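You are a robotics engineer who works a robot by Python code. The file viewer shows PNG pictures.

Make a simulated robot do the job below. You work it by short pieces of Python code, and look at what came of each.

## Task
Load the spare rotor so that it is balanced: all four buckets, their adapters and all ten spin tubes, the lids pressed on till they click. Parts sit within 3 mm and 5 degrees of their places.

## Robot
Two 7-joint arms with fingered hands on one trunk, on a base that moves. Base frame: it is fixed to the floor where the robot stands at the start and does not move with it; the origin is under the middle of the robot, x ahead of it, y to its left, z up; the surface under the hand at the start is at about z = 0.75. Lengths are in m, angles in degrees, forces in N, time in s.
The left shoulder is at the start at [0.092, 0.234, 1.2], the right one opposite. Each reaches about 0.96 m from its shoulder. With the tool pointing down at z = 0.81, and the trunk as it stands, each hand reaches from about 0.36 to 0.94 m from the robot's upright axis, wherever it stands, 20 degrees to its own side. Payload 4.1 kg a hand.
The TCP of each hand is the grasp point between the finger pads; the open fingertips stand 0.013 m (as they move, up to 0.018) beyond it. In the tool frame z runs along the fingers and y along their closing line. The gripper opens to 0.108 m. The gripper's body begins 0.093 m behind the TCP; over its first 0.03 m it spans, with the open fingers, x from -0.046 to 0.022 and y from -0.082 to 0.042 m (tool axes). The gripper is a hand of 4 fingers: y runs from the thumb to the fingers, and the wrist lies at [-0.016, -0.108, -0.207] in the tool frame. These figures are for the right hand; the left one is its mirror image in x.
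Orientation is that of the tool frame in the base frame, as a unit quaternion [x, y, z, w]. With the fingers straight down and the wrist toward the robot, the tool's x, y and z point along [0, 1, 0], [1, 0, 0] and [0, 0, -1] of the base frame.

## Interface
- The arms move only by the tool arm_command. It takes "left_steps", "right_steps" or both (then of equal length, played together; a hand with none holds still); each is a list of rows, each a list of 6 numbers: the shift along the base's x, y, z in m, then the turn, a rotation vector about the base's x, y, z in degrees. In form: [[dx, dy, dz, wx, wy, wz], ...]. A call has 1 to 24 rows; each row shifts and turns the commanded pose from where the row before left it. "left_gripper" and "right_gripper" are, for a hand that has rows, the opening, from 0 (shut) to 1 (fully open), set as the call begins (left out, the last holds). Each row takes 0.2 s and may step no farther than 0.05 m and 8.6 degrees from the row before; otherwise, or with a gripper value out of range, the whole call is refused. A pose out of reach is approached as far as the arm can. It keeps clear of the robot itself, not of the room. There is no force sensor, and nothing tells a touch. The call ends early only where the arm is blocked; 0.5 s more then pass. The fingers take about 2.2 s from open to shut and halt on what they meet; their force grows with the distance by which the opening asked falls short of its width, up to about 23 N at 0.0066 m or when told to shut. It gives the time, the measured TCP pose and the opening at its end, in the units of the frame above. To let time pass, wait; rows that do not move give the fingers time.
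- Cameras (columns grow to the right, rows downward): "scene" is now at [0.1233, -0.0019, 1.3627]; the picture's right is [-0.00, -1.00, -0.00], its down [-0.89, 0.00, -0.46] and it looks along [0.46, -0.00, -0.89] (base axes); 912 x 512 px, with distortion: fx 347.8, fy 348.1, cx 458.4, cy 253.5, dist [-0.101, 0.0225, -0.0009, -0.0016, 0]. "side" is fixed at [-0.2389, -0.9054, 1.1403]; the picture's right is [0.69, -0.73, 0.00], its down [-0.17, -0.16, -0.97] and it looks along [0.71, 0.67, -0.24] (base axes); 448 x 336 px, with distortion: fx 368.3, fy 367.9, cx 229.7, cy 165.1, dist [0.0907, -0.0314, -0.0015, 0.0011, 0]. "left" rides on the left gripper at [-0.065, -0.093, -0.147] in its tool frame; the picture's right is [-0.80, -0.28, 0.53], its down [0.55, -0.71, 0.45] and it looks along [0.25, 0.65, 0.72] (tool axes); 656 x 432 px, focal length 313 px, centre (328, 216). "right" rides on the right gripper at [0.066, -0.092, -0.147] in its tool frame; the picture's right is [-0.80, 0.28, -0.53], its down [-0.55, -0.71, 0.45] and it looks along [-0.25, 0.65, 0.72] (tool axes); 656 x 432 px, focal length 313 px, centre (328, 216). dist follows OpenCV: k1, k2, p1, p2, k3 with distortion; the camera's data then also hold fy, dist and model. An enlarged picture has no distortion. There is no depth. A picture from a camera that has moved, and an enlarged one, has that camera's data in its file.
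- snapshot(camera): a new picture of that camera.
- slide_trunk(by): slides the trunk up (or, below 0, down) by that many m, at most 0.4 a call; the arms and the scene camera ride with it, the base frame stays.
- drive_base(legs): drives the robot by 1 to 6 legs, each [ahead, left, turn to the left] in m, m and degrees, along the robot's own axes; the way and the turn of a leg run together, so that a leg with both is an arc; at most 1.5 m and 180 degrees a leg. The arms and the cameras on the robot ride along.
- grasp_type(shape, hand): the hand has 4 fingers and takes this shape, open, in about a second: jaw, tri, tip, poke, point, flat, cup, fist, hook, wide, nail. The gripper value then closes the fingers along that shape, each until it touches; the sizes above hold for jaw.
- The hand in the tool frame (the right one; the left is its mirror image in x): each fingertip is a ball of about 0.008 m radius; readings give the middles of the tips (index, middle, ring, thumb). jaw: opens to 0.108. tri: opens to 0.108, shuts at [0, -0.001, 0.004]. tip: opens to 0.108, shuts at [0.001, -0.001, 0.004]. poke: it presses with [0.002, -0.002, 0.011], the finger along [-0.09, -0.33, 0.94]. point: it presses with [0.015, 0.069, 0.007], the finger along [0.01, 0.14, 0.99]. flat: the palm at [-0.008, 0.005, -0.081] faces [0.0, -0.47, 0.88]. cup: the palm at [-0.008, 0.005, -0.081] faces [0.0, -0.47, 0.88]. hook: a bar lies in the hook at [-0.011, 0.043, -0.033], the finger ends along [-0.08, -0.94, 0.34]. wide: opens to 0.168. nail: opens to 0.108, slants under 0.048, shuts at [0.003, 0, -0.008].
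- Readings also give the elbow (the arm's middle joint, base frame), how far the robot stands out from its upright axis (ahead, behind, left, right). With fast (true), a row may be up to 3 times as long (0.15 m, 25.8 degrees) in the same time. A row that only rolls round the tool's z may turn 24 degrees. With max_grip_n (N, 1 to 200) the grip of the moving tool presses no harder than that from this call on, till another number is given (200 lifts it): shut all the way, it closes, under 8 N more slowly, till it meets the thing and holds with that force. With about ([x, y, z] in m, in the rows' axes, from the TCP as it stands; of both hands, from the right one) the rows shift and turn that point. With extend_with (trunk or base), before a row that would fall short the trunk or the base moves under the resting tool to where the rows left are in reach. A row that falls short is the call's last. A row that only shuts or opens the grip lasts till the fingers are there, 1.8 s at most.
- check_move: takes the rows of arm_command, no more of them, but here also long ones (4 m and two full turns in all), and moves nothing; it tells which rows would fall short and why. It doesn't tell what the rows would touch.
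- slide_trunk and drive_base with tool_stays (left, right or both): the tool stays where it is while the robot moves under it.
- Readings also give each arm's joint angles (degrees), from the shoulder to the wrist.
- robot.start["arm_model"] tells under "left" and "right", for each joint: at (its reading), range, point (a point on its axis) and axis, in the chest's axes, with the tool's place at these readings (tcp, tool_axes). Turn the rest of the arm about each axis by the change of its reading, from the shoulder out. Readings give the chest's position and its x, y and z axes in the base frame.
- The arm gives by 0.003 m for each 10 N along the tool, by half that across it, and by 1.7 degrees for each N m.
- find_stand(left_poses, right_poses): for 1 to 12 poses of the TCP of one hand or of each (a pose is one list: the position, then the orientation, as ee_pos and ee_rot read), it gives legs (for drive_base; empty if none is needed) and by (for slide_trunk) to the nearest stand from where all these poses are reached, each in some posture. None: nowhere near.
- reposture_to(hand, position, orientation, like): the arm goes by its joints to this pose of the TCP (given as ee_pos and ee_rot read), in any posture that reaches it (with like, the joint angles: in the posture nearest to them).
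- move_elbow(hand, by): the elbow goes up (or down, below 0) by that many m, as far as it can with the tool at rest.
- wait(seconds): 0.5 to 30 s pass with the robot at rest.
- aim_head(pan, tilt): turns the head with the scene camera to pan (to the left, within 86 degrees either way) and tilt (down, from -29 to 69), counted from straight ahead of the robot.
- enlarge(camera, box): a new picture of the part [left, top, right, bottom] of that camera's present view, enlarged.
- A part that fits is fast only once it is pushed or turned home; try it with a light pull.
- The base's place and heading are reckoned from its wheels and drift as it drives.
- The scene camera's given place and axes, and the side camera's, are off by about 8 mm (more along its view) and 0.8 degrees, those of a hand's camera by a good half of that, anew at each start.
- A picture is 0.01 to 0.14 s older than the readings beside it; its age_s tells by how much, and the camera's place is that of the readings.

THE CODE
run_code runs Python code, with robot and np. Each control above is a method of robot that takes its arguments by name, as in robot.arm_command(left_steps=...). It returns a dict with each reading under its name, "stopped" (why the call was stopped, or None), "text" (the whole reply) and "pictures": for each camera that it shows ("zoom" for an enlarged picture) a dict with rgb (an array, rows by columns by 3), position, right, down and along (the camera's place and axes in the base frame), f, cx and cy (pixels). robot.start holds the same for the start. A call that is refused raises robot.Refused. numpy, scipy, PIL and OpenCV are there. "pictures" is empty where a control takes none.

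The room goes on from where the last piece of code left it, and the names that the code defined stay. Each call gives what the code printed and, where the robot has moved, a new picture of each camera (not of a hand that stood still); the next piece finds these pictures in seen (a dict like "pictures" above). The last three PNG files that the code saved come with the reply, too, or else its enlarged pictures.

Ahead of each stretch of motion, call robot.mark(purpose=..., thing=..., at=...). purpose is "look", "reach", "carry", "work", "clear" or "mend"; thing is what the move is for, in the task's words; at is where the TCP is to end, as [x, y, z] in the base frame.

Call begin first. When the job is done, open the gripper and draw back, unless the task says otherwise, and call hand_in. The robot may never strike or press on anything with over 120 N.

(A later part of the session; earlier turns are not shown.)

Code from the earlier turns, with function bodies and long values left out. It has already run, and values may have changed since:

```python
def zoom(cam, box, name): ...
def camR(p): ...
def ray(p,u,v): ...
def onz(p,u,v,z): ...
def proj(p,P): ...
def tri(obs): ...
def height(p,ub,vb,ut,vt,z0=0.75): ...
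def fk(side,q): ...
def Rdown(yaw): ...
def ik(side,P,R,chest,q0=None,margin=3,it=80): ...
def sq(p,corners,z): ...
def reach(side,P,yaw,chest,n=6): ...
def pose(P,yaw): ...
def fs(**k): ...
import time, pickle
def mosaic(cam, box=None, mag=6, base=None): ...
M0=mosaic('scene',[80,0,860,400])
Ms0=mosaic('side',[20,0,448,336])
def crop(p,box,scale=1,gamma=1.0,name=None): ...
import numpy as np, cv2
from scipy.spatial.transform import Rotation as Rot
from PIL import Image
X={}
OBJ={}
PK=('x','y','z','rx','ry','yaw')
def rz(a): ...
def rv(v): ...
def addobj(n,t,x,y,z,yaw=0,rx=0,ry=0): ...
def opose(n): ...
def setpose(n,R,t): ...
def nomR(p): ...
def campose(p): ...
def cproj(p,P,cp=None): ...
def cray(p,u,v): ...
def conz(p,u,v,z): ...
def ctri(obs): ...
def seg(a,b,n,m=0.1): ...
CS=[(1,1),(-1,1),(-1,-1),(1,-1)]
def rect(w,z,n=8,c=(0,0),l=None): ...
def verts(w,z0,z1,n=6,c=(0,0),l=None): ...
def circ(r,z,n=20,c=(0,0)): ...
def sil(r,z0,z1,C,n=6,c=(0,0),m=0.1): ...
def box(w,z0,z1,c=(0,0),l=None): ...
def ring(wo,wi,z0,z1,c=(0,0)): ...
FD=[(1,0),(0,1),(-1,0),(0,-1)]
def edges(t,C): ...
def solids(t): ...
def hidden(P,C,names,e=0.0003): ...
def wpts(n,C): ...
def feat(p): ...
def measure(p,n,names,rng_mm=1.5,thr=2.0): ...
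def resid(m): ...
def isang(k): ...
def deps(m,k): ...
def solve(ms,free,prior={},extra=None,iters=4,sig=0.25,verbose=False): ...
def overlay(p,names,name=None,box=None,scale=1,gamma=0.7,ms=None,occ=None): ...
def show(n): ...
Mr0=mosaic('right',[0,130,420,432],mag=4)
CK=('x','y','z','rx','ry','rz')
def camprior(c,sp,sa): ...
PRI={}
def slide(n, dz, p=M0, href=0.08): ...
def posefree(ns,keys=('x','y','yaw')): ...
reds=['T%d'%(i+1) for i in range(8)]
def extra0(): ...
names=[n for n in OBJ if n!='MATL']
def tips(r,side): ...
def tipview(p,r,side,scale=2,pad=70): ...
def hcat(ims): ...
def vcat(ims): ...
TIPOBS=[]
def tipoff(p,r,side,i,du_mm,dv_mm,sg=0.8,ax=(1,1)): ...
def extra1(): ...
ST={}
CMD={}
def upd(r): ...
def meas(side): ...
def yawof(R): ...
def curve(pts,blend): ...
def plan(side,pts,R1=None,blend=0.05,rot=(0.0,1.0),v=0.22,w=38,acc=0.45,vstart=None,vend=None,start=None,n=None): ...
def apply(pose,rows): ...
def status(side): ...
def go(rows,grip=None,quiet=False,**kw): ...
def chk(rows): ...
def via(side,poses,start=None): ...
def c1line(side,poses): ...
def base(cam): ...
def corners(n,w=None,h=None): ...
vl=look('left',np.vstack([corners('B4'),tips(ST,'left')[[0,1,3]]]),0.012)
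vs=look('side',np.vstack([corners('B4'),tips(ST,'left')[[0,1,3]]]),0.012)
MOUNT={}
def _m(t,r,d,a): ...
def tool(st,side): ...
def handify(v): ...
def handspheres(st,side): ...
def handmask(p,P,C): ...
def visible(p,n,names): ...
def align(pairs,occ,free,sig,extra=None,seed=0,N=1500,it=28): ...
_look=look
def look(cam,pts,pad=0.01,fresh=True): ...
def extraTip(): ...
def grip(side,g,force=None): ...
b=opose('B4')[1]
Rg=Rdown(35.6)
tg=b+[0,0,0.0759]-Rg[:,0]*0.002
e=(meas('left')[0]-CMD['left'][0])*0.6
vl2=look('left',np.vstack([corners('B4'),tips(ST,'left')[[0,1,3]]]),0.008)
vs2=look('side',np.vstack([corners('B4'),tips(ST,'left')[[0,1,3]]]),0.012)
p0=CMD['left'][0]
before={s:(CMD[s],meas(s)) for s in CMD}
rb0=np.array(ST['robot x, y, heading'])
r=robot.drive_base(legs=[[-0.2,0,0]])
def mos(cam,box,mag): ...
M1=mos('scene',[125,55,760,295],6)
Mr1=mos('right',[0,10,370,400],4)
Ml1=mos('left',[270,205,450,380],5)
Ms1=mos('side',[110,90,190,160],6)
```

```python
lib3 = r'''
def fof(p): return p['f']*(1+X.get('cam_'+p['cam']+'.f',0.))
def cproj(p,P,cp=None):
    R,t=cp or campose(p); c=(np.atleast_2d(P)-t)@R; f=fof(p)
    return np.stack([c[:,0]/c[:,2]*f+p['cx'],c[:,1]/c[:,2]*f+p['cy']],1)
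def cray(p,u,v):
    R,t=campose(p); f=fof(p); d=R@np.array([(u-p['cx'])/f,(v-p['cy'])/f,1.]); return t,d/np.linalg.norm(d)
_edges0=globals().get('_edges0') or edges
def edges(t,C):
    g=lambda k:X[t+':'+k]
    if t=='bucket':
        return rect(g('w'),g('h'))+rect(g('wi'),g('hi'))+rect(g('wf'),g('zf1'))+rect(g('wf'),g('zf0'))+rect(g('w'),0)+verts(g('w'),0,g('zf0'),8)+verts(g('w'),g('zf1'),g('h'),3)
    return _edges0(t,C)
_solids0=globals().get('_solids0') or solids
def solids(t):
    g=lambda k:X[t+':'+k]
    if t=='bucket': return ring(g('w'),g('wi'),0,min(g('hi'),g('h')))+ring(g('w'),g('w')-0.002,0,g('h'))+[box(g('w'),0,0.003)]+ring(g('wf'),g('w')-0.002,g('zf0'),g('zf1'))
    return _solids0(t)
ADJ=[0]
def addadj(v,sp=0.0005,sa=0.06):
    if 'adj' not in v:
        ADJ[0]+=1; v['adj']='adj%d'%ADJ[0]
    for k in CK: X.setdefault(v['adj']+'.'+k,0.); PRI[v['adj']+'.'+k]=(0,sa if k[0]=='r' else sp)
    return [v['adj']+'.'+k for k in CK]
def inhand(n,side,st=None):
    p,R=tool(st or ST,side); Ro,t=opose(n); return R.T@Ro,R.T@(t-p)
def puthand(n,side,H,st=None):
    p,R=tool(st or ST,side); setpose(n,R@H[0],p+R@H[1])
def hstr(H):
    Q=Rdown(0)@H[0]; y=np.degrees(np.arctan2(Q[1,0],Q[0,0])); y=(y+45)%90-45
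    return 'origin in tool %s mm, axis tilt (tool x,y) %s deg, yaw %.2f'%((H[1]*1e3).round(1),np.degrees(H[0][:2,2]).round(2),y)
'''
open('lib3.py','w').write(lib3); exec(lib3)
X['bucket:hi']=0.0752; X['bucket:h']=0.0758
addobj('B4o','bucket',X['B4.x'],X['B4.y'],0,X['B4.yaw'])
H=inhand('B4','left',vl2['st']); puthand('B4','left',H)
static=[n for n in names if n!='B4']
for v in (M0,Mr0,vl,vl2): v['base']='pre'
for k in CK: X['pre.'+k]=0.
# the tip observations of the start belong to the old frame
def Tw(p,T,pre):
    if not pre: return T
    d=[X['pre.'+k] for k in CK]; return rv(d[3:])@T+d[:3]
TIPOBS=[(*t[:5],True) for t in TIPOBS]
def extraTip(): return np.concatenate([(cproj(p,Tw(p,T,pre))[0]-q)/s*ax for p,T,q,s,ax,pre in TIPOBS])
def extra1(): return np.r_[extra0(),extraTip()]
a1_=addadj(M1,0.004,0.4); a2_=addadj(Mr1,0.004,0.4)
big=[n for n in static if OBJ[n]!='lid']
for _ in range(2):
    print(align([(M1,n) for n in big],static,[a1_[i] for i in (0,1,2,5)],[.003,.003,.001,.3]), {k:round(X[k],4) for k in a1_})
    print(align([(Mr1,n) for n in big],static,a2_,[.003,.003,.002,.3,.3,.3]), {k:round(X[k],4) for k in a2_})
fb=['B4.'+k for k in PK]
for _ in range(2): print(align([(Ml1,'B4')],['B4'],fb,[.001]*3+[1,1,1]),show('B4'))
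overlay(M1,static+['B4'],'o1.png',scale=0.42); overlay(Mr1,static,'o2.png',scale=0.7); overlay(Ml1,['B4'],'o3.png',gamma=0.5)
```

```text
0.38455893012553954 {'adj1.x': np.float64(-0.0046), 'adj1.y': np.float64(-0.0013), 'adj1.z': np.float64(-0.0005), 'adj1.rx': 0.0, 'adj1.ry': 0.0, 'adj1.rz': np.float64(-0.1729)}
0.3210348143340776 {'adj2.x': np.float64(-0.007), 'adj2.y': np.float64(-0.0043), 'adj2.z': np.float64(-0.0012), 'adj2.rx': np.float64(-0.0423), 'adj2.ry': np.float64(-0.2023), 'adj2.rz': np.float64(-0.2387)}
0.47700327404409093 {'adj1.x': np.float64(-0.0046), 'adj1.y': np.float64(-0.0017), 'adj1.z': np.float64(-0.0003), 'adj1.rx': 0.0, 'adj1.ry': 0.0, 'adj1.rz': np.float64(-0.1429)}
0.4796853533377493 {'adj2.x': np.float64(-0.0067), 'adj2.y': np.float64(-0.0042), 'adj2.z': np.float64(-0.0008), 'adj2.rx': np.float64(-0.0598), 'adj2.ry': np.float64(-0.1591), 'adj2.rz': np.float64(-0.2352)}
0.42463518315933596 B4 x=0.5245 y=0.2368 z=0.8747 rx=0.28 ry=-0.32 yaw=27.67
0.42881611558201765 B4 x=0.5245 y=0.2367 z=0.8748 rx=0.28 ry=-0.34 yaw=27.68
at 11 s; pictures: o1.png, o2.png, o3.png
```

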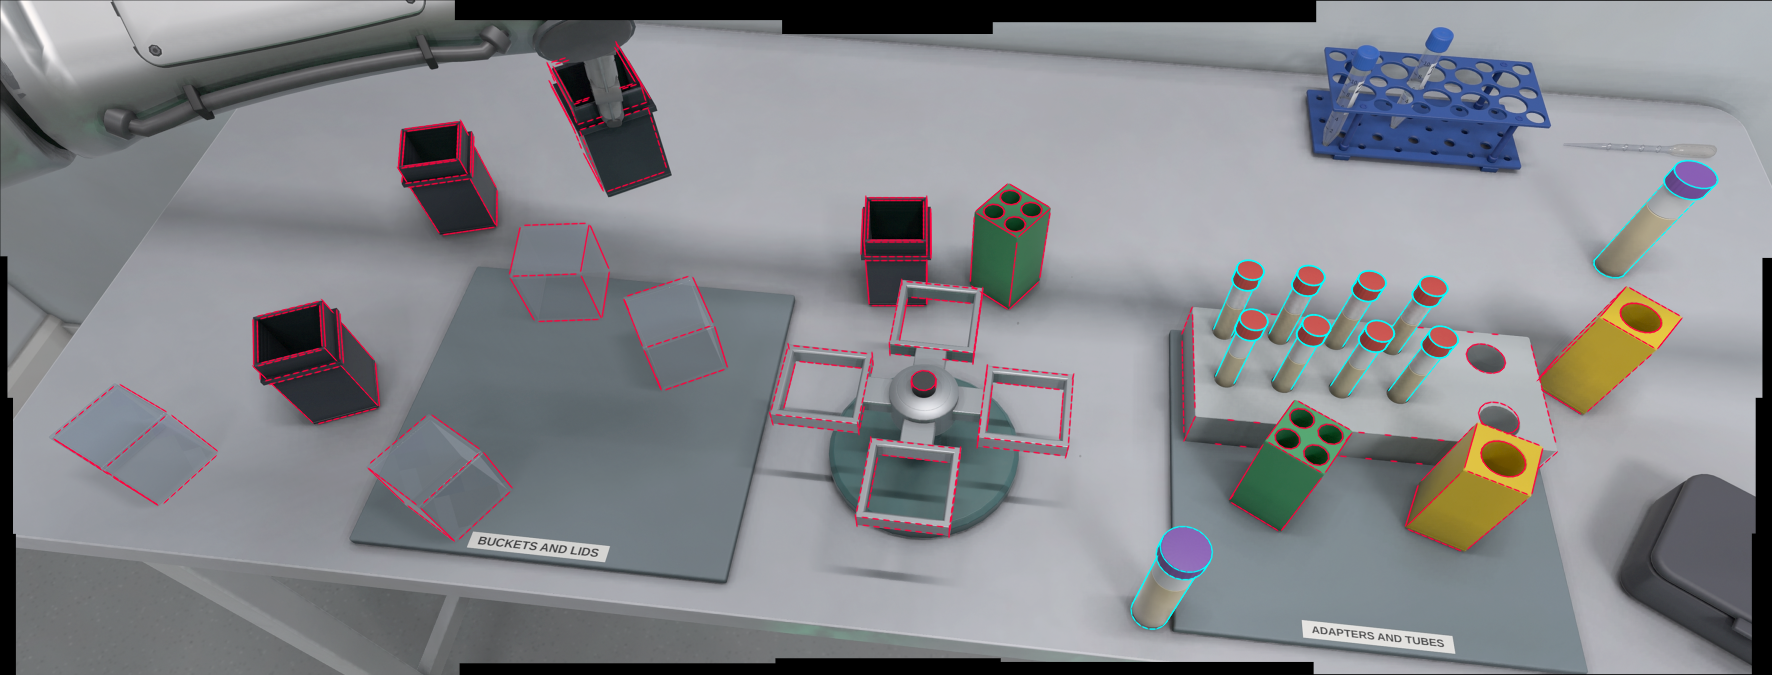

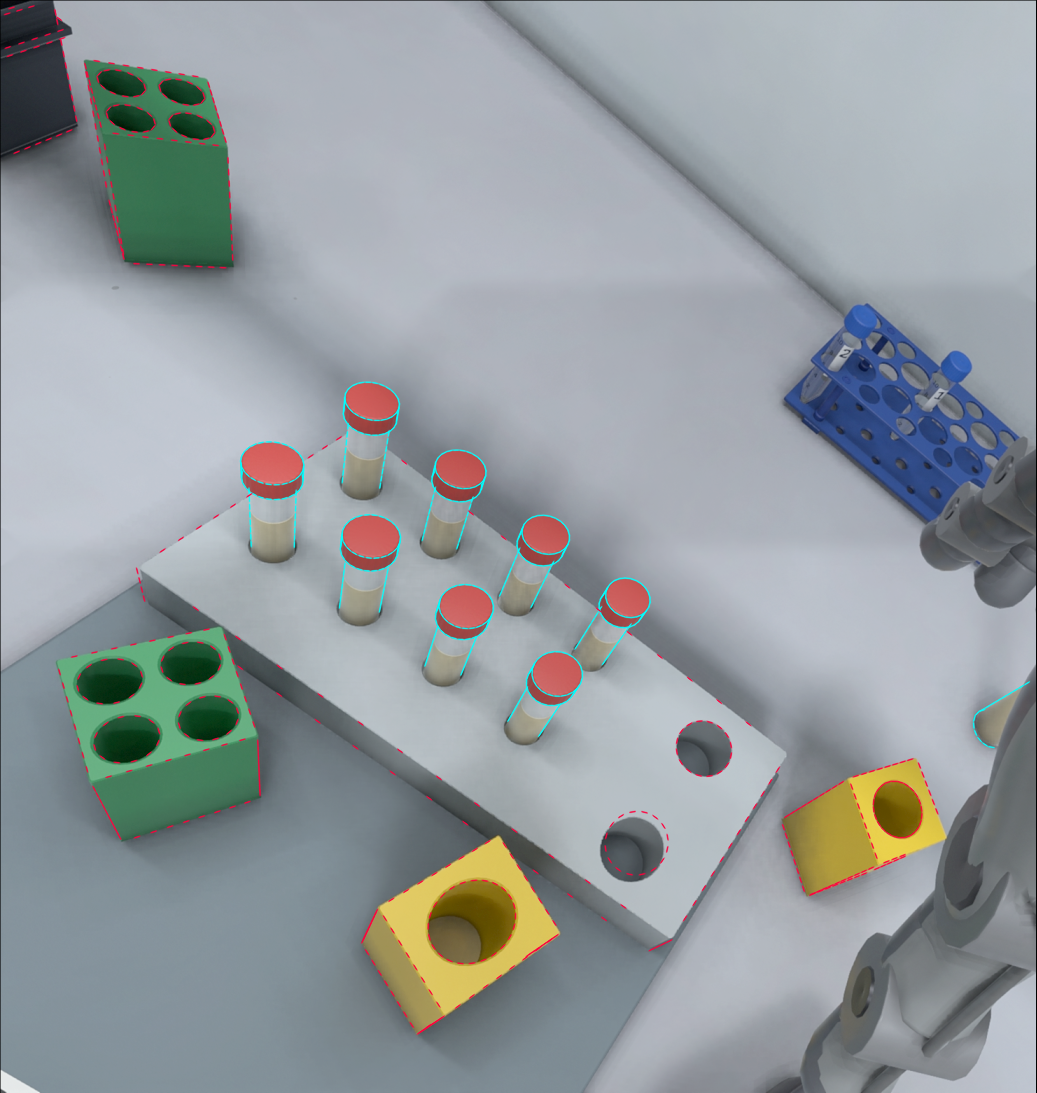

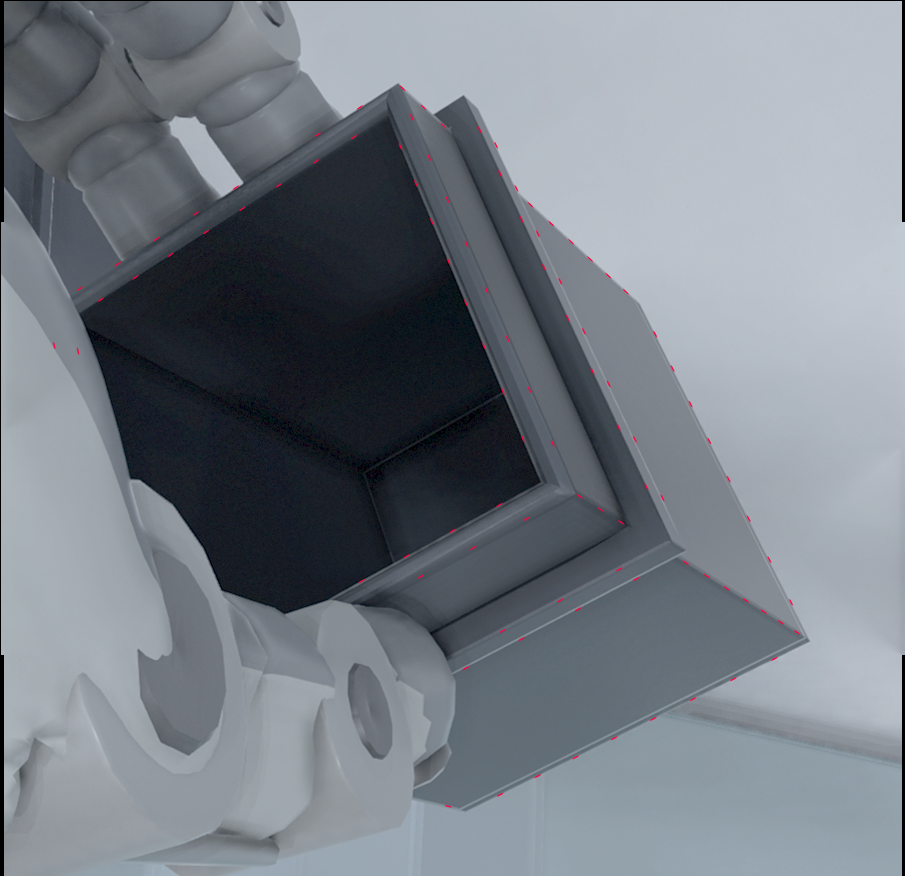

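```python
d=np.array([X[a1_[0]],X[a1_[1]],0]); ang=X[a1_[5]]; c=M1['position']*[1,1,0]; Q=rz(-ang); tt=c-Q@(c+d)
X['pre.x'],X['pre.y'],X['pre.rz']=tt[0],tt[1],-ang
for n in static+['B4o','MATL']:
    R,t=opose(n); setpose(n,Q@R,Q@t+tt)
for v in (Ms0,Ms1,vs,vs2): v['base']='pre'
Ms1['nohand']=True
for k in a1_+a2_: X[k]=0.
_look0=_look
def look(cam,pts,pad=0.01,fresh=True):
    v=handify(_look0(cam,pts,pad,fresh))
    if cam=='side': v['base']='pre'
    return v
for _ in range(2):
    print(align([(Mr1,n) for n in big],static,a2_,[.002,.002,.002,.2,.2,.2]), {k:round(X[k],4) for k in a2_})
    print(align([(M1,'B4'),(Ms1,'B4')],['B4'],fb[:3],[.002]*3),show('B4'))
a3_=addadj(Ml1,0.003,0.3)
print(align([(Ml1,'B4')],['B4'],a3_[:3],[.002]*3),{k:round(X[k],4) for k in a3_})
fitn=[n for n in static if n!='RACK']; onmat=['G2','Y1','L1','L2','L3']
M1['mask']=[[(1200,0),(1600,0),(1600,150),(1200,150)]]
VIEWS=[(M0,fitn+['B4o']),(Ms0,fitn+['B4o']),(Mr0,fitn),(vl,['B4o']),(M1,fitn+['B4']),(Mr1,fitn),(Ml1,['B4']),(Ms1,['B4'])]
for c in('left','right'): PRI.update(camprior(c,0.003,0.35)); PRI[f'cam_{c}.z']=(0,0.006)
PRI['cam_scene.z']=(0,0.01); PRI['cam_side.z']=(0,0.012)
for c in('left','right','scene','side'): PRI[f'cam_{c}.f']=(0,0.01)
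def BA(views,objfree,rgs=(1.0,0.8,0.6),kf=0.2,dofocal=True):
    adj=[k for v,_ in views if v['cam']!='side' for k in addadj(v)]
    fr=objfree+[k for k in X if ':' in k and k.split(':')[0] not in('matL','rack')]+[f'cam_{c}.{k}' for c in('side','scene','right','left') for k in CK+(('f',) if dofocal else ())]+['table','pre.x','pre.y','pre.rz']+adj
    for rg in rgs:
        ms=[]
        for v,ns in views:
            occ=ns+(['RACK'] if 'T1' in ns else [])
            for n in ns:
                m=measure(v,n,occ,rg*(0.6 if v['cam'] in MOUNT else 1))
                if m: m['k']=kf*(2 if v['cam'] in MOUNT else 1); ms.append(m)
        sd=solve(ms,fr,PRI,extra1,iters=2,sig=rg*0.3,verbose=True)
    return sd
t0=time.time()
objfree=posefree(fitn+['B4o'])+[n+'.z' for n in onmat+reds]+fb
sd=BA(VIEWS,objfree)
print(time.time()-t0)
def report():
    print({k:round(float(v),4) for k,v in X.items() if k.startswith('cam') or k.startswith('pre') or k=='table'})
    print({k:round(float(v)*1e3,2) for k,v in X.items() if ':' in k})
report()
for v,_ in VIEWS:
    if 'adj' in v: print(v['cam'],np.array([X[v['adj']+'.'+k]*(1 if k[0]=='r' else 1e3) for k in CK]).round(2))
print(extraTip().round(1)); print(hstr(inhand('B4','left')))
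for n in names: print(show(n))
```

```text
0.4448193414557371 {'adj2.x': np.float64(-0.0012), 'adj2.y': np.float64(-0.002), 'adj2.z': np.float64(-0.0011), 'adj2.rx': np.float64(-0.0493), 'adj2.ry': np.float64(-0.1805), 'adj2.rz': np.float64(-0.0872)}
0.4828107521268915 B4 x=0.5246 y=0.2365 z=0.8738 rx=0.28 ry=-0.34 yaw=27.68
0.4776615602730399 {'adj2.x': np.float64(-0.0012), 'adj2.y': np.float64(-0.002), 'adj2.z': np.float64(-0.0008), 'adj2.rx': np.float64(-0.0512), 'adj2.ry': np.float64(-0.1666), 'adj2.rz': np.float64(-0.0875)}
0.4805027034441935 B4 x=0.5245 y=0.2364 z=0.8739 rx=0.28 ry=-0.34 yaw=27.68
0.4234312366684021 {'adj3.x': np.float64(-0.0), 'adj3.y': np.float64(-0.0004), 'adj3.z': np.float64(-0.0009), 'adj3.rx': 0.0, 'adj3.ry': 0.0, 'adj3.rz': 0.0}
n 7904 median |r| mm 0.112 inl 0.9
n 7934 median |r| mm 0.109 inl 0.91
n 7913 median |r| mm 0.106 inl 0.91
19.01381826400757
{'table': 0.7494, 'cam_side.x': 0.0045, 'cam_side.y': -0.0042, 'cam_side.z': -0.0068, 'cam_side.rx': -0.3743, 'cam_side.ry': -0.4243, 'cam_side.rz': 0.1413, 'cam_scene.x': -0.0012, 'cam_scene.y': 0.0013, 'cam_scene.z': -0.0014, 'cam_scene.rx': -0.2037, 'cam_scene.ry': 0.4622, 'cam_scene.rz': 0.469, 'cam_right.x': -0.0007, 'cam_right.y': -0.0007, 'cam_right.z': -0.0052, 'cam_right.rx': 0.0303, 'cam_right.ry': 0.2021, 'cam_right.rz': 0.5628, 'cam_left.x': 0.0025, 'cam_left.y': 0.0022, 'cam_left.z': 0.0091, 'cam_left.rx': 0.1187, 'cam_left.ry': 0.1778, 'cam_left.rz': -0.3931, 'pre.x': 0.0047, 'pre.y': 0.0024, 'pre.z': 0.0, 'pre.rx': 0.0, 'pre.ry': 0.0, 'pre.rz': 0.1476, 'cam_side.f': 0.0006, 'cam_scene.f': 0.0009, 'cam_right.f': 0.0001, 'cam_left.f': 0.0082}
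{'mat:h': 8.05, 'bucket:w': 52.74, 'bucket:wi': 47.23, 'bucket:h': 75.96, 'bucket:wf': 59.7, 'bucket:zf0': 58.19, 'bucket:zf1': 62.7, 'ad:w': 45.92, 'ad:h': 84.63, 'green:r': 8.45, 'green:s': 11.25, 'yellow:r': 14.97, 'lid:w': 59.34, 'lid:h': 54.62, 'rotor:R': 77.12, 'rotor:wo': 65.65, 'rotor:wi': 54.37, 'rotor:z1': 83.14, 'rotor:z0': 71.69, 'rotor:rk': 8.86, 'rotor:zk': 99.83, 'red:rc': 10.09, 'red:hc': 11.41, 'red:h': 103.43, 'red:r': 7.96, 'purple:rc': 16.68, 'purple:hc': 11.47, 'purple:h': 103.43, 'purple:r': 14.24, 'rack:h': 33.82, 'rack:w': 115.06, 'rack:l': 280.33, 'rack:rh': 15.19, 'rack:hx': 30.14, 'rack:hy': -100.05, 'matL:w': 288.63, 'matL:l': 299.25, 'bucket:hi': 75.28}
scene [-0.07 -0.48 -0.01  0.    0.    0.01]
right [-0.04  0.42  0.33  0.03  0.01 -0.06]
left [ 0.06  0.1   0.05  0.02 -0.01 -0.  ]
scene [ 0.06  0.49  0.01 -0.01  0.   -0.02]
right [ 0.03 -0.38 -0.3  -0.02 -0.01  0.04]
left [-0.09 -0.1  -0.16 -0.02  0.01  0.  ]
[ 0.2 -0.2  0.2 -0.1 -0.1  0.4  0.2 -0.2  0.2 -0.1 -0.3  0.2  0.1 -0.2  0.2 -0.1 -0.6 -0.   0.5  0.  -0.9  0.  -0.1  0.  -0.2  0.3  0.5 -0. ]
origin in tool [ 0.6 -0.9 75.9] mm, axis tilt (tool x,y) [ 0.16 -0.  ] deg, yaw -0.78
B1 x=0.5179 y=0.0231 z=0.7494 rx=0.00 ry=0.00 yaw=-0.26
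B2 x=0.3955 y=0.4994 z=0.7494 rx=0.00 ry=0.00 yaw=19.48
B3 x=0.6135 y=0.4430 z=0.7494 rx=0.00 ry=0.00 yaw=11.76
B4 x=0.5244 y=0.2366 z=0.8742 rx=0.06 ry=-0.19 yaw=27.73
L1 x=0.4285 y=0.2092 z=0.7575 rx=0.00 ry=0.00 yaw=24.17
L2 x=0.4978 y=0.3186 z=0.7576 rx=0.00 ry=0.00 yaw=2.59
L3 x=0.2857 y=0.3724 z=0.7574 rx=0.00 ry=0.00 yaw=-35.69
L4 x=0.3226 y=0.6261 z=0.7494 rx=0.00 ry=0.00 yaw=-29.27
G1 x=0.5185 y=-0.0759 z=0.7494 rx=0.00 ry=0.00 yaw=-41.09
G2 x=0.2819 y=-0.2754 z=0.7575 rx=0.00 ry=0.00 yaw=-38.06
Y1 x=0.2622 y=-0.4091 z=0.7576 rx=0.00 ry=0.00 yaw=-27.94
Y2 x=0.3983 y=-0.5641 z=0.7494 rx=0.00 ry=0.00 yaw=-45.52
ROT x=0.3272 y=0.0003 z=0.7494 rx=0.00 ry=0.00 yaw=-7.99
P1 x=0.5368 y=-0.6488 z=0.7494 rx=0.00 ry=0.00 yaw=0.14
P2 x=0.1859 y=-0.1708 z=0.7494 rx=0.00 ry=0.00 yaw=0.14
T1 x=0.4229 y=-0.2516 z=0.7574 rx=0.00 ry=0.00 yaw=0.14
T2 x=0.4172 y=-0.2973 z=0.7574 rx=0.00 ry=0.00 yaw=0.14
T3 x=0.4115 y=-0.3429 z=0.7574 rx=0.00 ry=0.00 yaw=0.14
T4 x=0.4058 y=-0.3886 z=0.7574 rx=0.00 ry=0.00 yaw=0.14
T5 x=0.3733 y=-0.2455 z=0.7573 rx=0.00 ry=0.00 yaw=0.14
T6 x=0.3676 y=-0.2911 z=0.7574 rx=0.00 ry=0.00 yaw=0.14
T7 x=0.3620 y=-0.3368 z=0.7573 rx=0.00 ry=0.00 yaw=0.14
T8 x=0.3562 y=-0.3824 z=0.7574 rx=0.00 ry=0.00 yaw=0.14
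RACK x=0.3755 y=-0.3625 z=0.7574 rx=0.00 ry=0.00 yaw=-7.07
at 11 s; pictures: none, as the robot has not moved
```

```python
for c in('left','right','scene','side'): X[f'cam_{c}.f']=0.
sd=BA(VIEWS,objfree,rgs=(0.7,0.6),dofocal=False)
FR={'far':0,'left':1,'near':2,'right':3}
def framepose(f):
    R,t=opose('ROT'); a,b=FD[FR[f]]; return R,t+R@np.array([a*X['rotor:R'],b*X['rotor:R'],X['rotor:z1']])
def symm(Rt,Rcur):
    return min((Rt@rz(90*k) for k in range(4)),key=lambda Q:np.linalg.norm(Rot.from_matrix(Q@Rcur.T).as_rotvec()))
def handfor(H,Ro,to):
    R=Ro@H[0].T; return to-R@H[1],R
HELD={}
HELD['left']=inhand('B4','left')
Rf,tf=framepose('right'); print(tf)
Ro=symm(Rf,Rdown(-8)@HELD['left'][0])
ph,Rh=handfor(HELD['left'],Ro,tf+[0,0,0.010]); print(ph,yawof(Rh))
rows=plan('left',[[ph[0],ph[1],0.96],ph],Rh,blend=[(0.10,0.035)],rot=(0,0.85),vend=(0.06,0.01))
print(len(rows),chk({'left':rows}))
go({'left':rows})
def views(side,pts,cams=None,pad=0.008):
    return [look(c,pts,pad) for c in (cams or [side,'scene','side'])]
def fitheld(side,n,vs_,refs,occ,sp=0.0012,sa=1.0,free_ref=(),rough=True,show_=True):
    """fit the held part n and each view's small offset against the resting things refs"""
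    keys=[k for k in PK if not(k=='yaw' and OBJ[n] in('red','purple'))]; fo=[n+'.'+k for k in keys]
    adj=[]
    for v in vs_:
        if v['cam']!='side':
            a=addadj(v,0.0008,0.1); adj+=a
            if rough: align([(v,r) for r in refs],occ,a[:3],[0.0012]*3,N=600,it=18)
    pr=dict(PRI)
    for k in fo: pr[k]=(X[k],sa*2 if isang(k) else sp*2)
    for k in free_ref: pr[k]=(X[k],1.0 if isang(k) else 0.001)
    if rough: align([(v,n) for v in vs_],occ,fo,[sa if isang(k) else sp for k in fo])
    for rg in (0.9,0.6,0.5):
        ms=[]
        for v in vs_:
            for o in [n]+list(refs):
                m=measure(v,o,occ,rg*(0.7 if v['cam'] in MOUNT else 1))
                if m: m['k']=0.3; ms.append(m)
        sd=solve(ms,fo+adj+list(free_ref),pr,iters=2,sig=rg*0.35)
    if show_:
        for v in vs_:
            s=v['cam']+': '
            for m in ms:
                if m['p'] is v: r=resid(m); s+='%s n%d %.2f  '%(m['n'],len(r),np.median(np.abs(r)))
            if 'adj' in v: s+='adj '+str(np.array([X[v['adj']+'.'+k]*(1 if k[0]=='r' else 1e3) for k in CK]).round(2))
            print(s)
        print('sd',{k.split('.')[1]:round(float(sd[k])*(1 if isang(k) else 1e3),2) for k in fo})
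    return ms
def relerr(n,Rt,tt,zref=0.0):
    R,t=opose(n); Rs=symm(Rt,R); e=Rs.T@(t-tt) ; a=np.degrees(Rot.from_matrix(R@Rs.T).as_rotvec())
    print('offset from target (base axes) mm',((t-tt)*1e3).round(2),'turn deg',a.round(2)); return t-tt,a
def sheet(vs_,ns,occ,name='o1.png',gamma=0.6):
    ims=[overlay(v,ns,scale=720/v['rgb'].shape[0] if v['cam'] in MOUNT else 480/v['rgb'].shape[0],gamma=gamma,occ=occ) for v in vs_]
    Image.fromarray(vcat([hcat([i for i,v in zip(ims,vs_) if v['cam'] in MOUNT]),hcat([i for i,v in zip(ims,vs_) if v['cam'] not in MOUNT])])).save(name)
puthand('B4','left',HELD['left'])
def framepts(f,m=0.033):
    R,t=framepose(f); return np.array([(a*m,b*m,z) for a,b in CS for z in (0,-0.012)])@R.T+t
V=views('left',np.vstack([corners('B4'),framepts('right'),opose('ROT')[1]+[0,0,0.1]]),pad=0.015)
fitheld('left','B4',V,['ROT'],['ROT','B4'])
relerr('B4',*framepose('right')); print(hstr(inhand('B4','left')))
sheet(V,['ROT','B4'],['ROT','B4'])
```

```text
n 7876 median |r| mm 0.105 inl 0.91
n 7893 median |r| mm 0.104 inl 0.9
[ 0.3166 -0.076   0.8326]
[ 0.3174 -0.0769  0.9185] -7.179659314765592
12 every row is in reach
left fingertips at the last pose, as now bent (base frame): [[0.344, -0.09, 0.915], [0.348, -0.071, 0.915], [0.314, -0.049, 0.99], [0.282, -0.069, 0.916]]
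left t 14.9 pos [ 0.3183 -0.0776  0.9194] yaw -7.2 err mm [ 0.9 -0.7  0.9] deg [ 0.09 -0.03 -0.04] open 0.0451 q [72.0, 24.5, -78.9, 124.4, 36.7, -100.1, 101.5] elbow [0.2601, 0.2862, 1.0919] chest [-0.1932, -0.0007, 1.1815]
left: B4 n91 0.12  ROT n53 0.22  adj [-0.07  0.42 -0.29 -0.15  0.07 -0.  ]
scene: B4 n42 0.08  ROT n83 0.13  adj [ 0.23  0.04 -0.27  0.06 -0.02  0.01]
side: B4 n119 0.13  ROT n142 0.22  
sd {'x': 0.12, 'y': 0.12, 'z': 0.07, 'rx': 0.09, 'ry': 0.11, 'yaw': 0.14}
offset from target (base axes) mm [ 0.27  0.77 10.9 ] turn deg [ 1.26  0.34 -0.12]
origin in tool [ 1.9 -1.6 75.9] mm, axis tilt (tool x,y) [-0.97  0.39] deg, yaw -0.88
at 15 s; pictures: scene, left, side, o1.png
```

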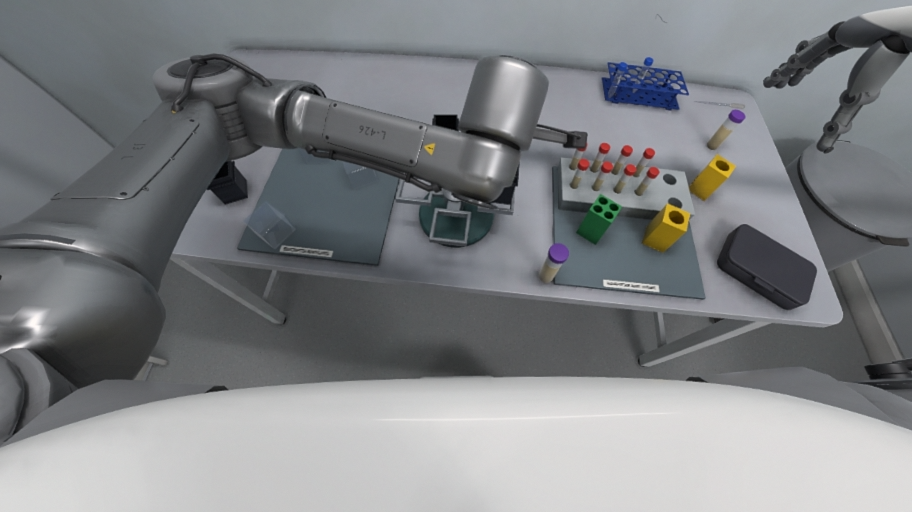

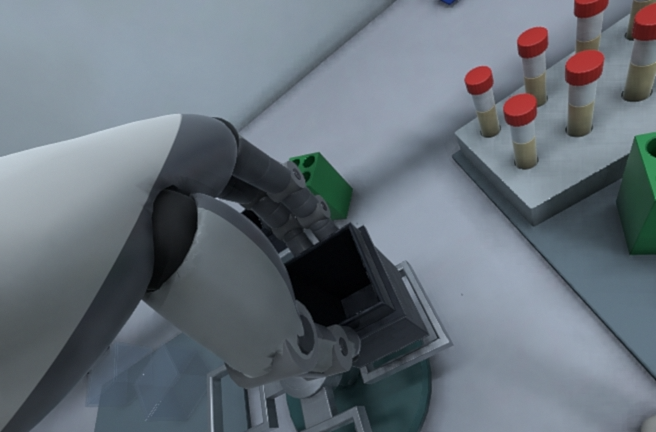

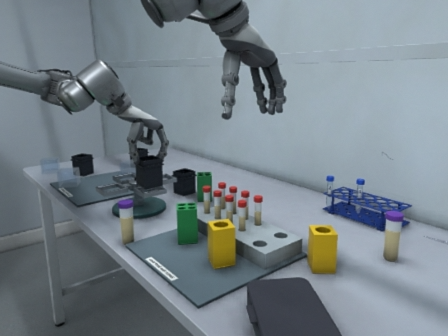

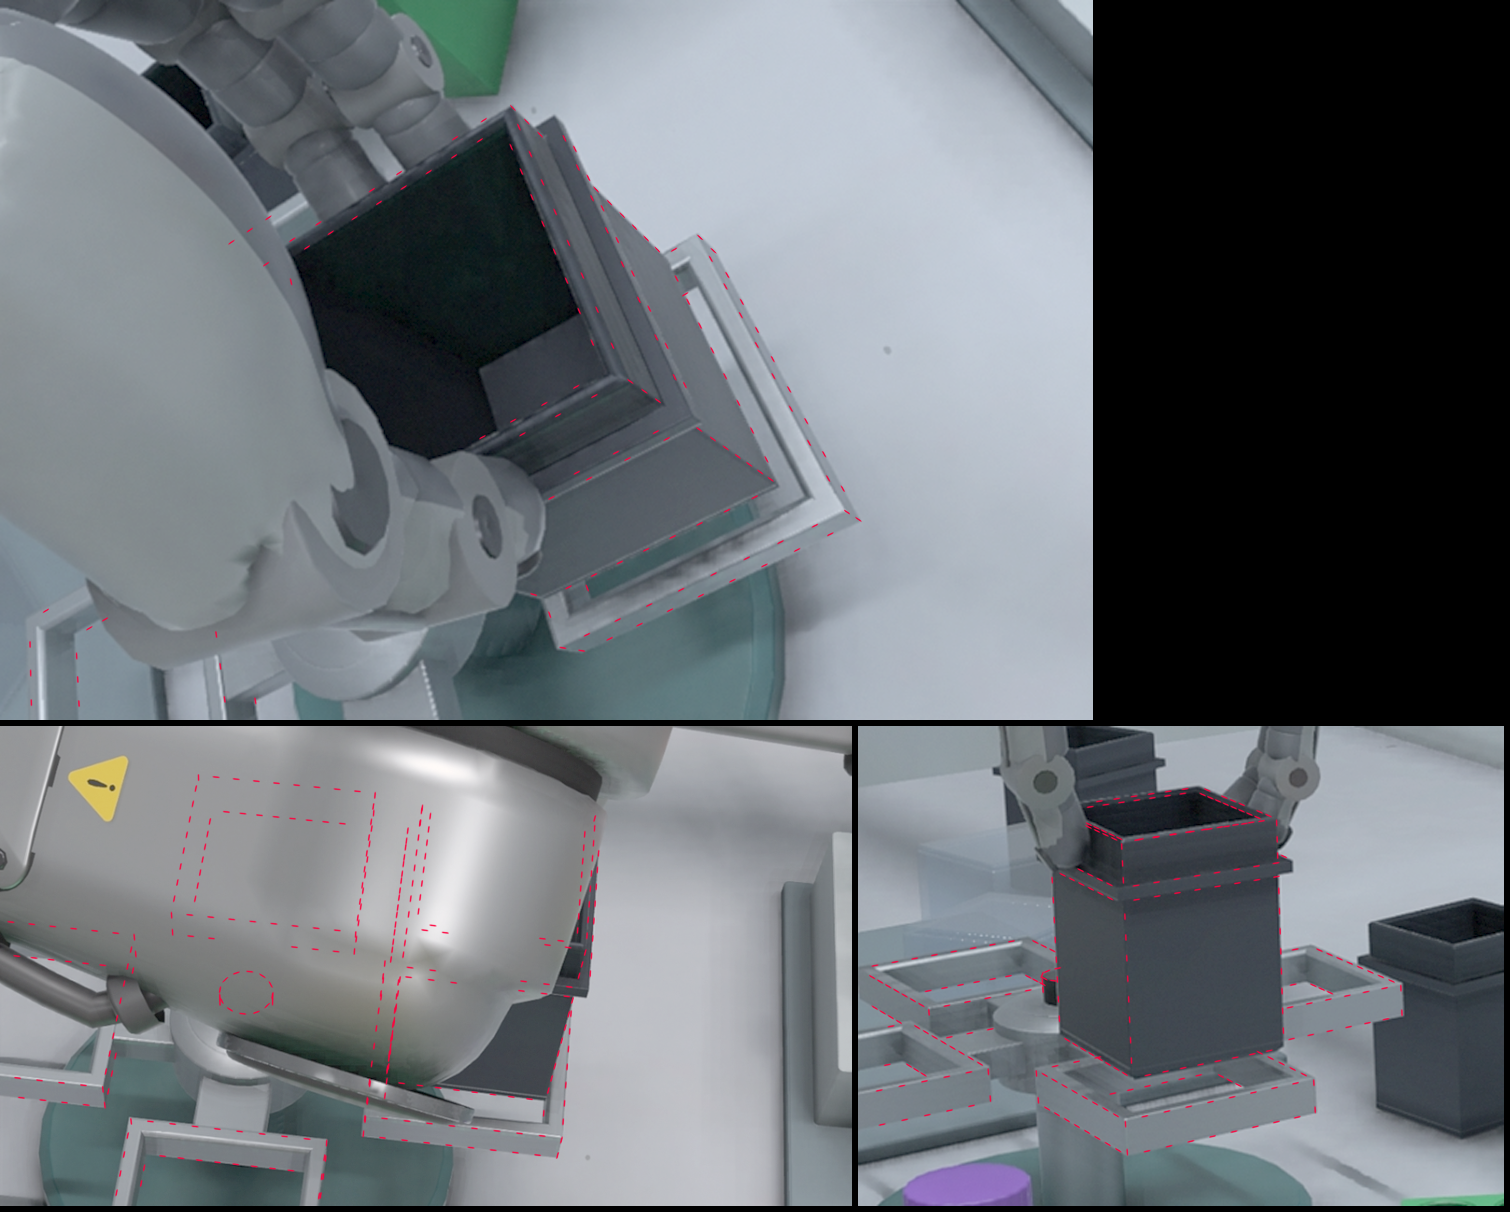

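```python
_hs0=handspheres
def handspheres(st,side):
    S=list(_hs0(st,side)); p,R=tool(st,side); sg=-1 if side=='left' else 1
    w=p+R@np.array([-0.016*sg,-0.108,-0.207]); e=np.array(st[side+'_elbow'])
    S.append((*w,0.075))
    for u in np.linspace(0,1,10): S.append((*(w+(e-w)*u),0.06))
    return np.array(S)
def corrpose(side,n,Rt,tt):
    """commanded hand pose that brings the held part n to the pose (Rt,tt)"""
    R,t=opose(n); Rs=symm(Rt,R)
    if OBJ[n] in('red','purple'):
        ax=np.cross(R[:,2],Rt[:,2]); D=Rot.from_rotvec(ax).as_matrix()
    else: D=Rs@R.T
    pm,Rm=meas(side); pc,Rc=CMD[side]
    return pc+(D@(pm-t)+tt-pm),D@Rc
print(ST['left_fingertips'])
HELD['left']=inhand('B4','left')
Rf,tf=framepose('right'); ph,Rh=corrpose('left','B4',Rf,tf+[0,0,0.0025])
go({'left':plan('left',[ph],Rh,v=0.04,acc=0.15)})
print(ST['left_fingertips'])
puthand('B4','left',HELD['left']); relerr('B4',*framepose('right'))
V=views('left',np.vstack([corners('B4'),framepts('right'),opose('ROT')[1]+[0,0,0.1]]),pad=0.012)
fitheld('left','B4',V,['ROT'],['ROT','B4'])
relerr('B4',*framepose('right')); print(hstr(inhand('B4','left')))
sheet(V,['ROT','B4'],['ROT','B4'])
```

```text
[[-0.0102, 0.0297, 0.0048], [0.0094, 0.0304, 0.0041], [0.0266, -0.0056, -0.0703], [0.0031, -0.0346, 0.003]]
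left t 16.0 pos [ 0.3158 -0.0759  0.9109] yaw -7.1 err mm [-0.9  0.1  0.8] deg [ 0.18 -0.27  0.01] open 0.0451 q [70.7, 25.0, -80.0, 125.0, 34.0, -99.1, 102.2] elbow [0.2528, 0.2936, 1.0857] chest [-0.1932, -0.0007, 1.1815]
[[-0.0102, 0.0297, 0.0048], [0.0094, 0.0304, 0.0041], [0.0266, -0.0056, -0.0703], [0.0031, -0.0346, 0.003]]
offset from target (base axes) mm [-1.47  0.91  2.36] turn deg [ 0.09 -0.24  0.05]
left: B4 n95 0.10  ROT n47 0.14  adj [ 1.01  0.29 -0.14 -0.12  0.01 -0.01]
scene: B4 n19 0.08  ROT n69 0.17  adj [ 0.27 -0.02 -0.35  0.03 -0.01  0.03]
side: B4 n119 0.14  ROT n136 0.24  
sd {'x': 0.13, 'y': 0.13, 'z': 0.07, 'rx': 0.1, 'ry': 0.11, 'yaw': 0.15}
offset from target (base axes) mm [-0.41  0.94  3.01] turn deg [ 0.27 -0.57 -0.09]
origin in tool [ 2.  -0.6 75.2] mm, axis tilt (tool x,y) [-1.19  0.09] deg, yaw -1.02
at 16 s; pictures: scene, left, side, o1.png
```

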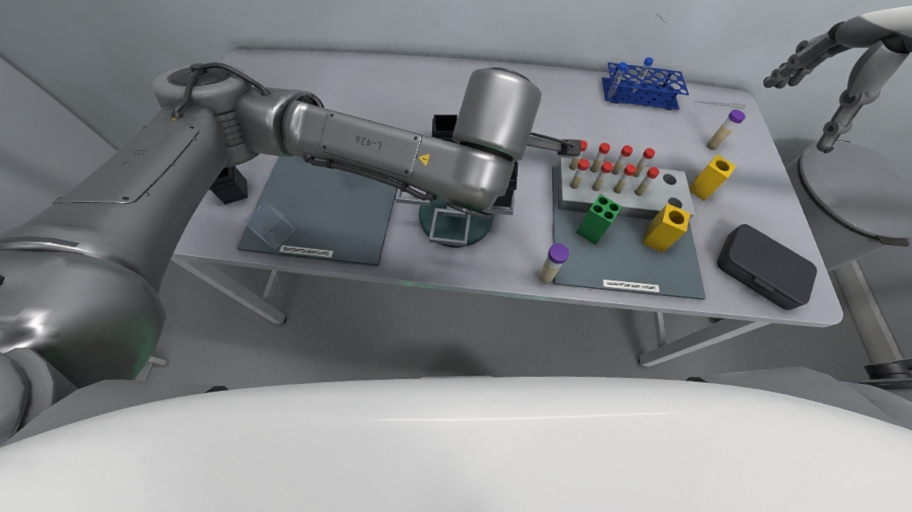

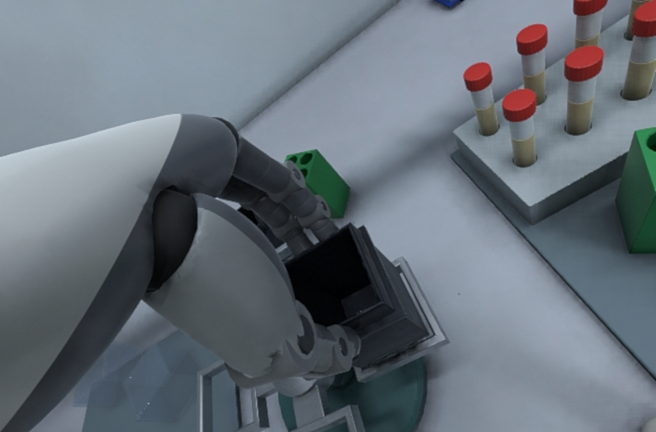

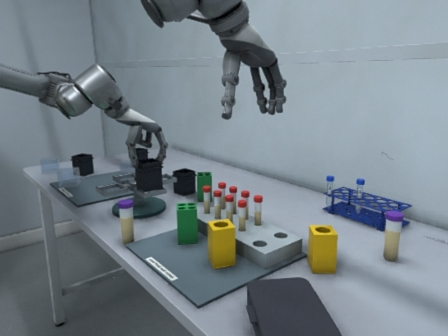

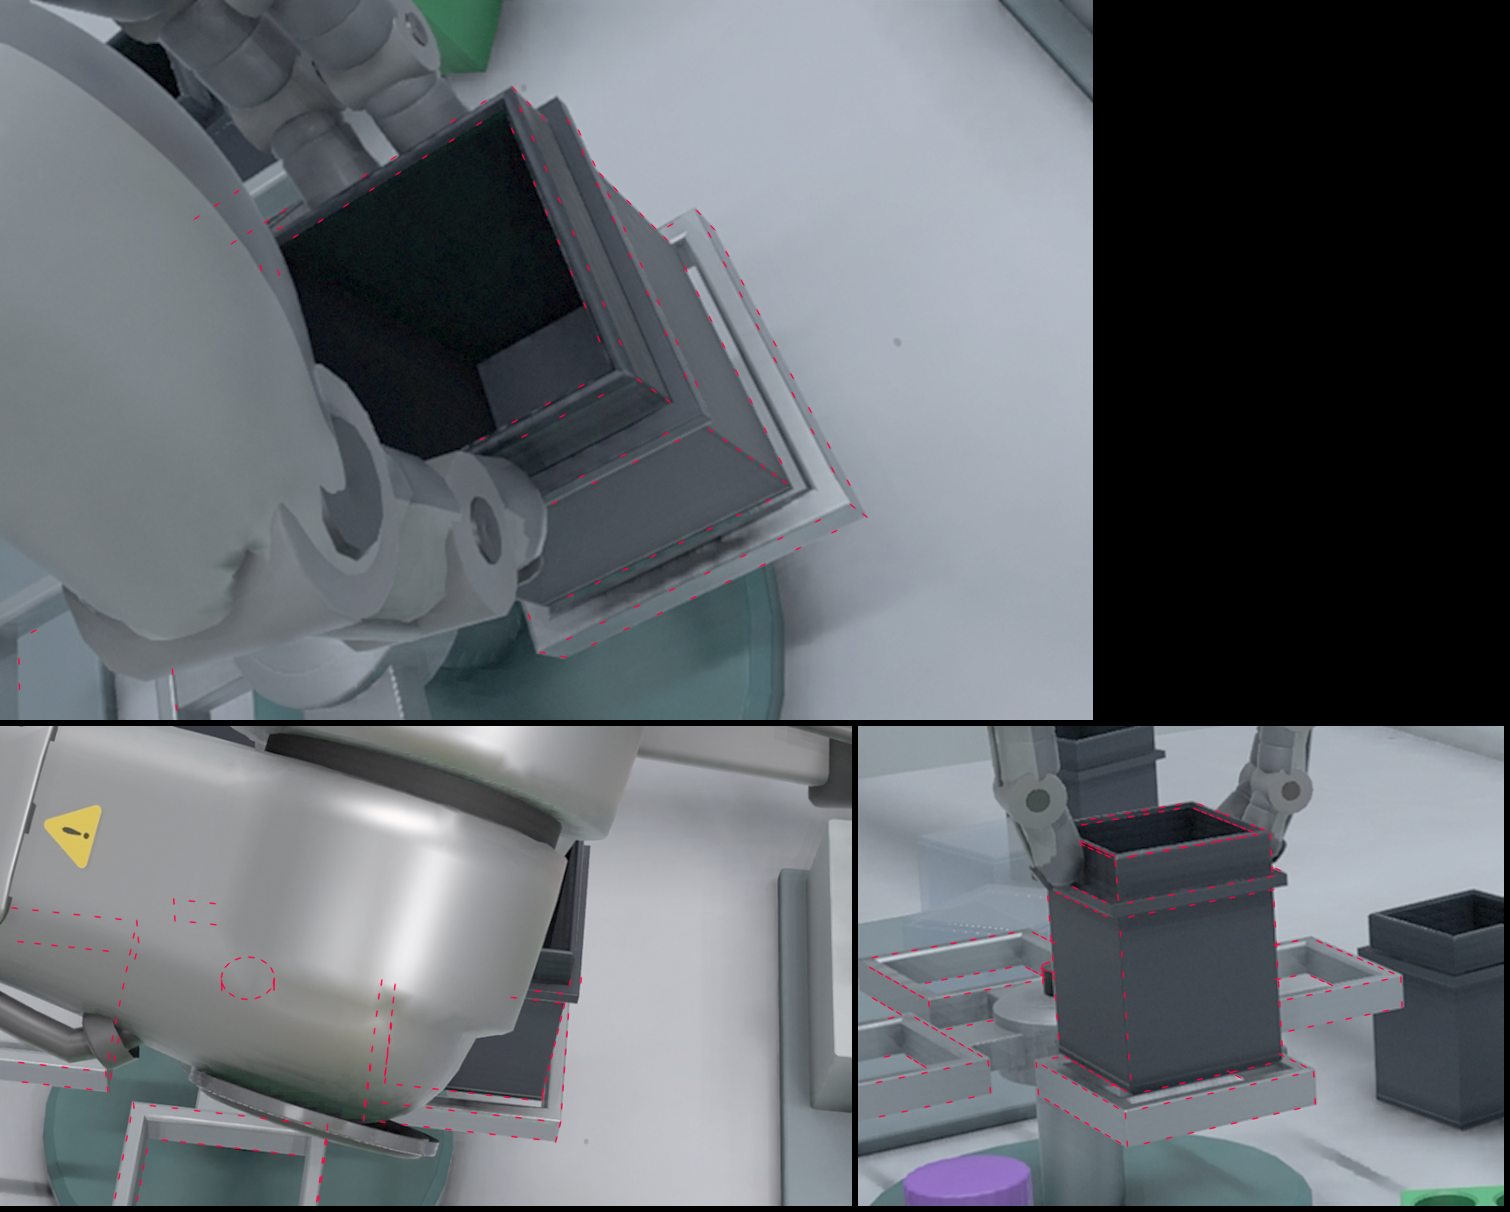

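```python
def insert(side,n,Rt,tt,zmouth,gain=0.8,v=0.06,vslow=0.02,slow=0.006):
    """from the measured pose: line up, then straight down to the pose (Rt,tt)"""
    t=opose(n)[1]; pc,Rc=CMD[side]
    p1,R1=corrpose(side,n,Rt,np.r_[tt[:2],t[2]]); p1=pc+(p1-pc)*gain; R1=Rot.from_rotvec(Rot.from_matrix(R1@Rc.T).as_rotvec()*gain).as_matrix()@Rc
    gap=max(t[2]-zmouth,0); d1=min(max(gap-0.0015,0),gap*0.7); D=t[2]-tt[2]
    r1=plan(side,[p1-[0,0,d1]],R1,v=0.04,acc=0.2)
    r2=plan(side,[p1-[0,0,D]],R1,v=v,acc=0.15,vstart=(vslow,gap-d1+slow),start=(p1-[0,0,d1],R1))
    return np.vstack([r1,r2])
HELD['left']=inhand('B4','left')
Rf,tf=framepose('right'); seat=tf-[0,0,X['bucket:zf0']]
rows=insert('left','B4',Rf,seat+[0,0,0.0003],tf[2]); print((rows*[1e3,1e3,1e3,1,1,1]).round(2))
go({'left':rows}); print(ST['left_fingertips'])
puthand('B4','left',HELD['left']); relerr('B4',Rf,seat)
V=views('left',np.vstack([corners('B4'),framepts('right'),opose('ROT')[1]+[0,0,0.1]]),pad=0.012)
fitheld('left','B4',V,['ROT'],['ROT','B4'])
relerr('B4',Rf,seat); print(hstr(inhand('B4','left')))
sheet(V,['ROT','B4'],['ROT','B4'])
```

```text
[[  0.93  -0.47  -1.51  -0.21   0.45   0.07]
 [  0.     0.    -2.85   0.     0.     0.  ]
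 [  0.     0.    -3.92   0.     0.     0.  ]
 [  0.     0.    -5.82   0.     0.     0.  ]
 [  0.     0.   -10.89   0.     0.     0.  ]
 [  0.     0.   -11.75   0.     0.     0.  ]
 [  0.     0.   -11.75   0.     0.     0.  ]
 [  0.     0.    -9.03   0.     0.     0.  ]
 [  0.     0.    -3.29   0.     0.     0.  ]]
left t 18.3 pos [ 0.3161 -0.0754  0.8513] yaw -7.1 err mm [-1.5  1.1  2. ] deg [ 0.01 -0.29 -0.07] open 0.045 q [65.9, 24.1, -85.4, 120.7, 27.0, -94.0, 102.6] elbow [0.2413, 0.2997, 1.0486] chest [-0.1935, -0.0003, 1.1816]
[[-0.0099, 0.0304, 0.005], [0.0093, 0.0308, 0.0039], [0.0266, -0.0056, -0.0703], [0.0025, -0.0335, 0.0031]]
offset from target (base axes) mm [-0.68  0.94  1.51] turn deg [-0.11 -0.14 -0.1 ]
left: B4 n85 0.11  ROT n30 0.25  adj [ 0.28 -0.57 -0.46 -0.03  0.02 -0.01]
scene: B4 n8 0.07  ROT n14 0.02  adj [ 0.17  0.12 -0.08  0.03 -0.    0.  ]
side: B4 n115 0.18  ROT n120 0.25  
sd {'x': 0.16, 'y': 0.19, 'z': 0.09, 'rx': 0.13, 'ry': 0.13, 'yaw': 0.18}
offset from target (base axes) mm [-0.6   0.46  0.32] turn deg [-0.08  0.41 -0.37]
origin in tool [ 1.6 -0.4 76.4] mm, axis tilt (tool x,y) [-1.16  0.64] deg, yaw -1.28
at 18 s; pictures: scene, left, side, o1.png
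```

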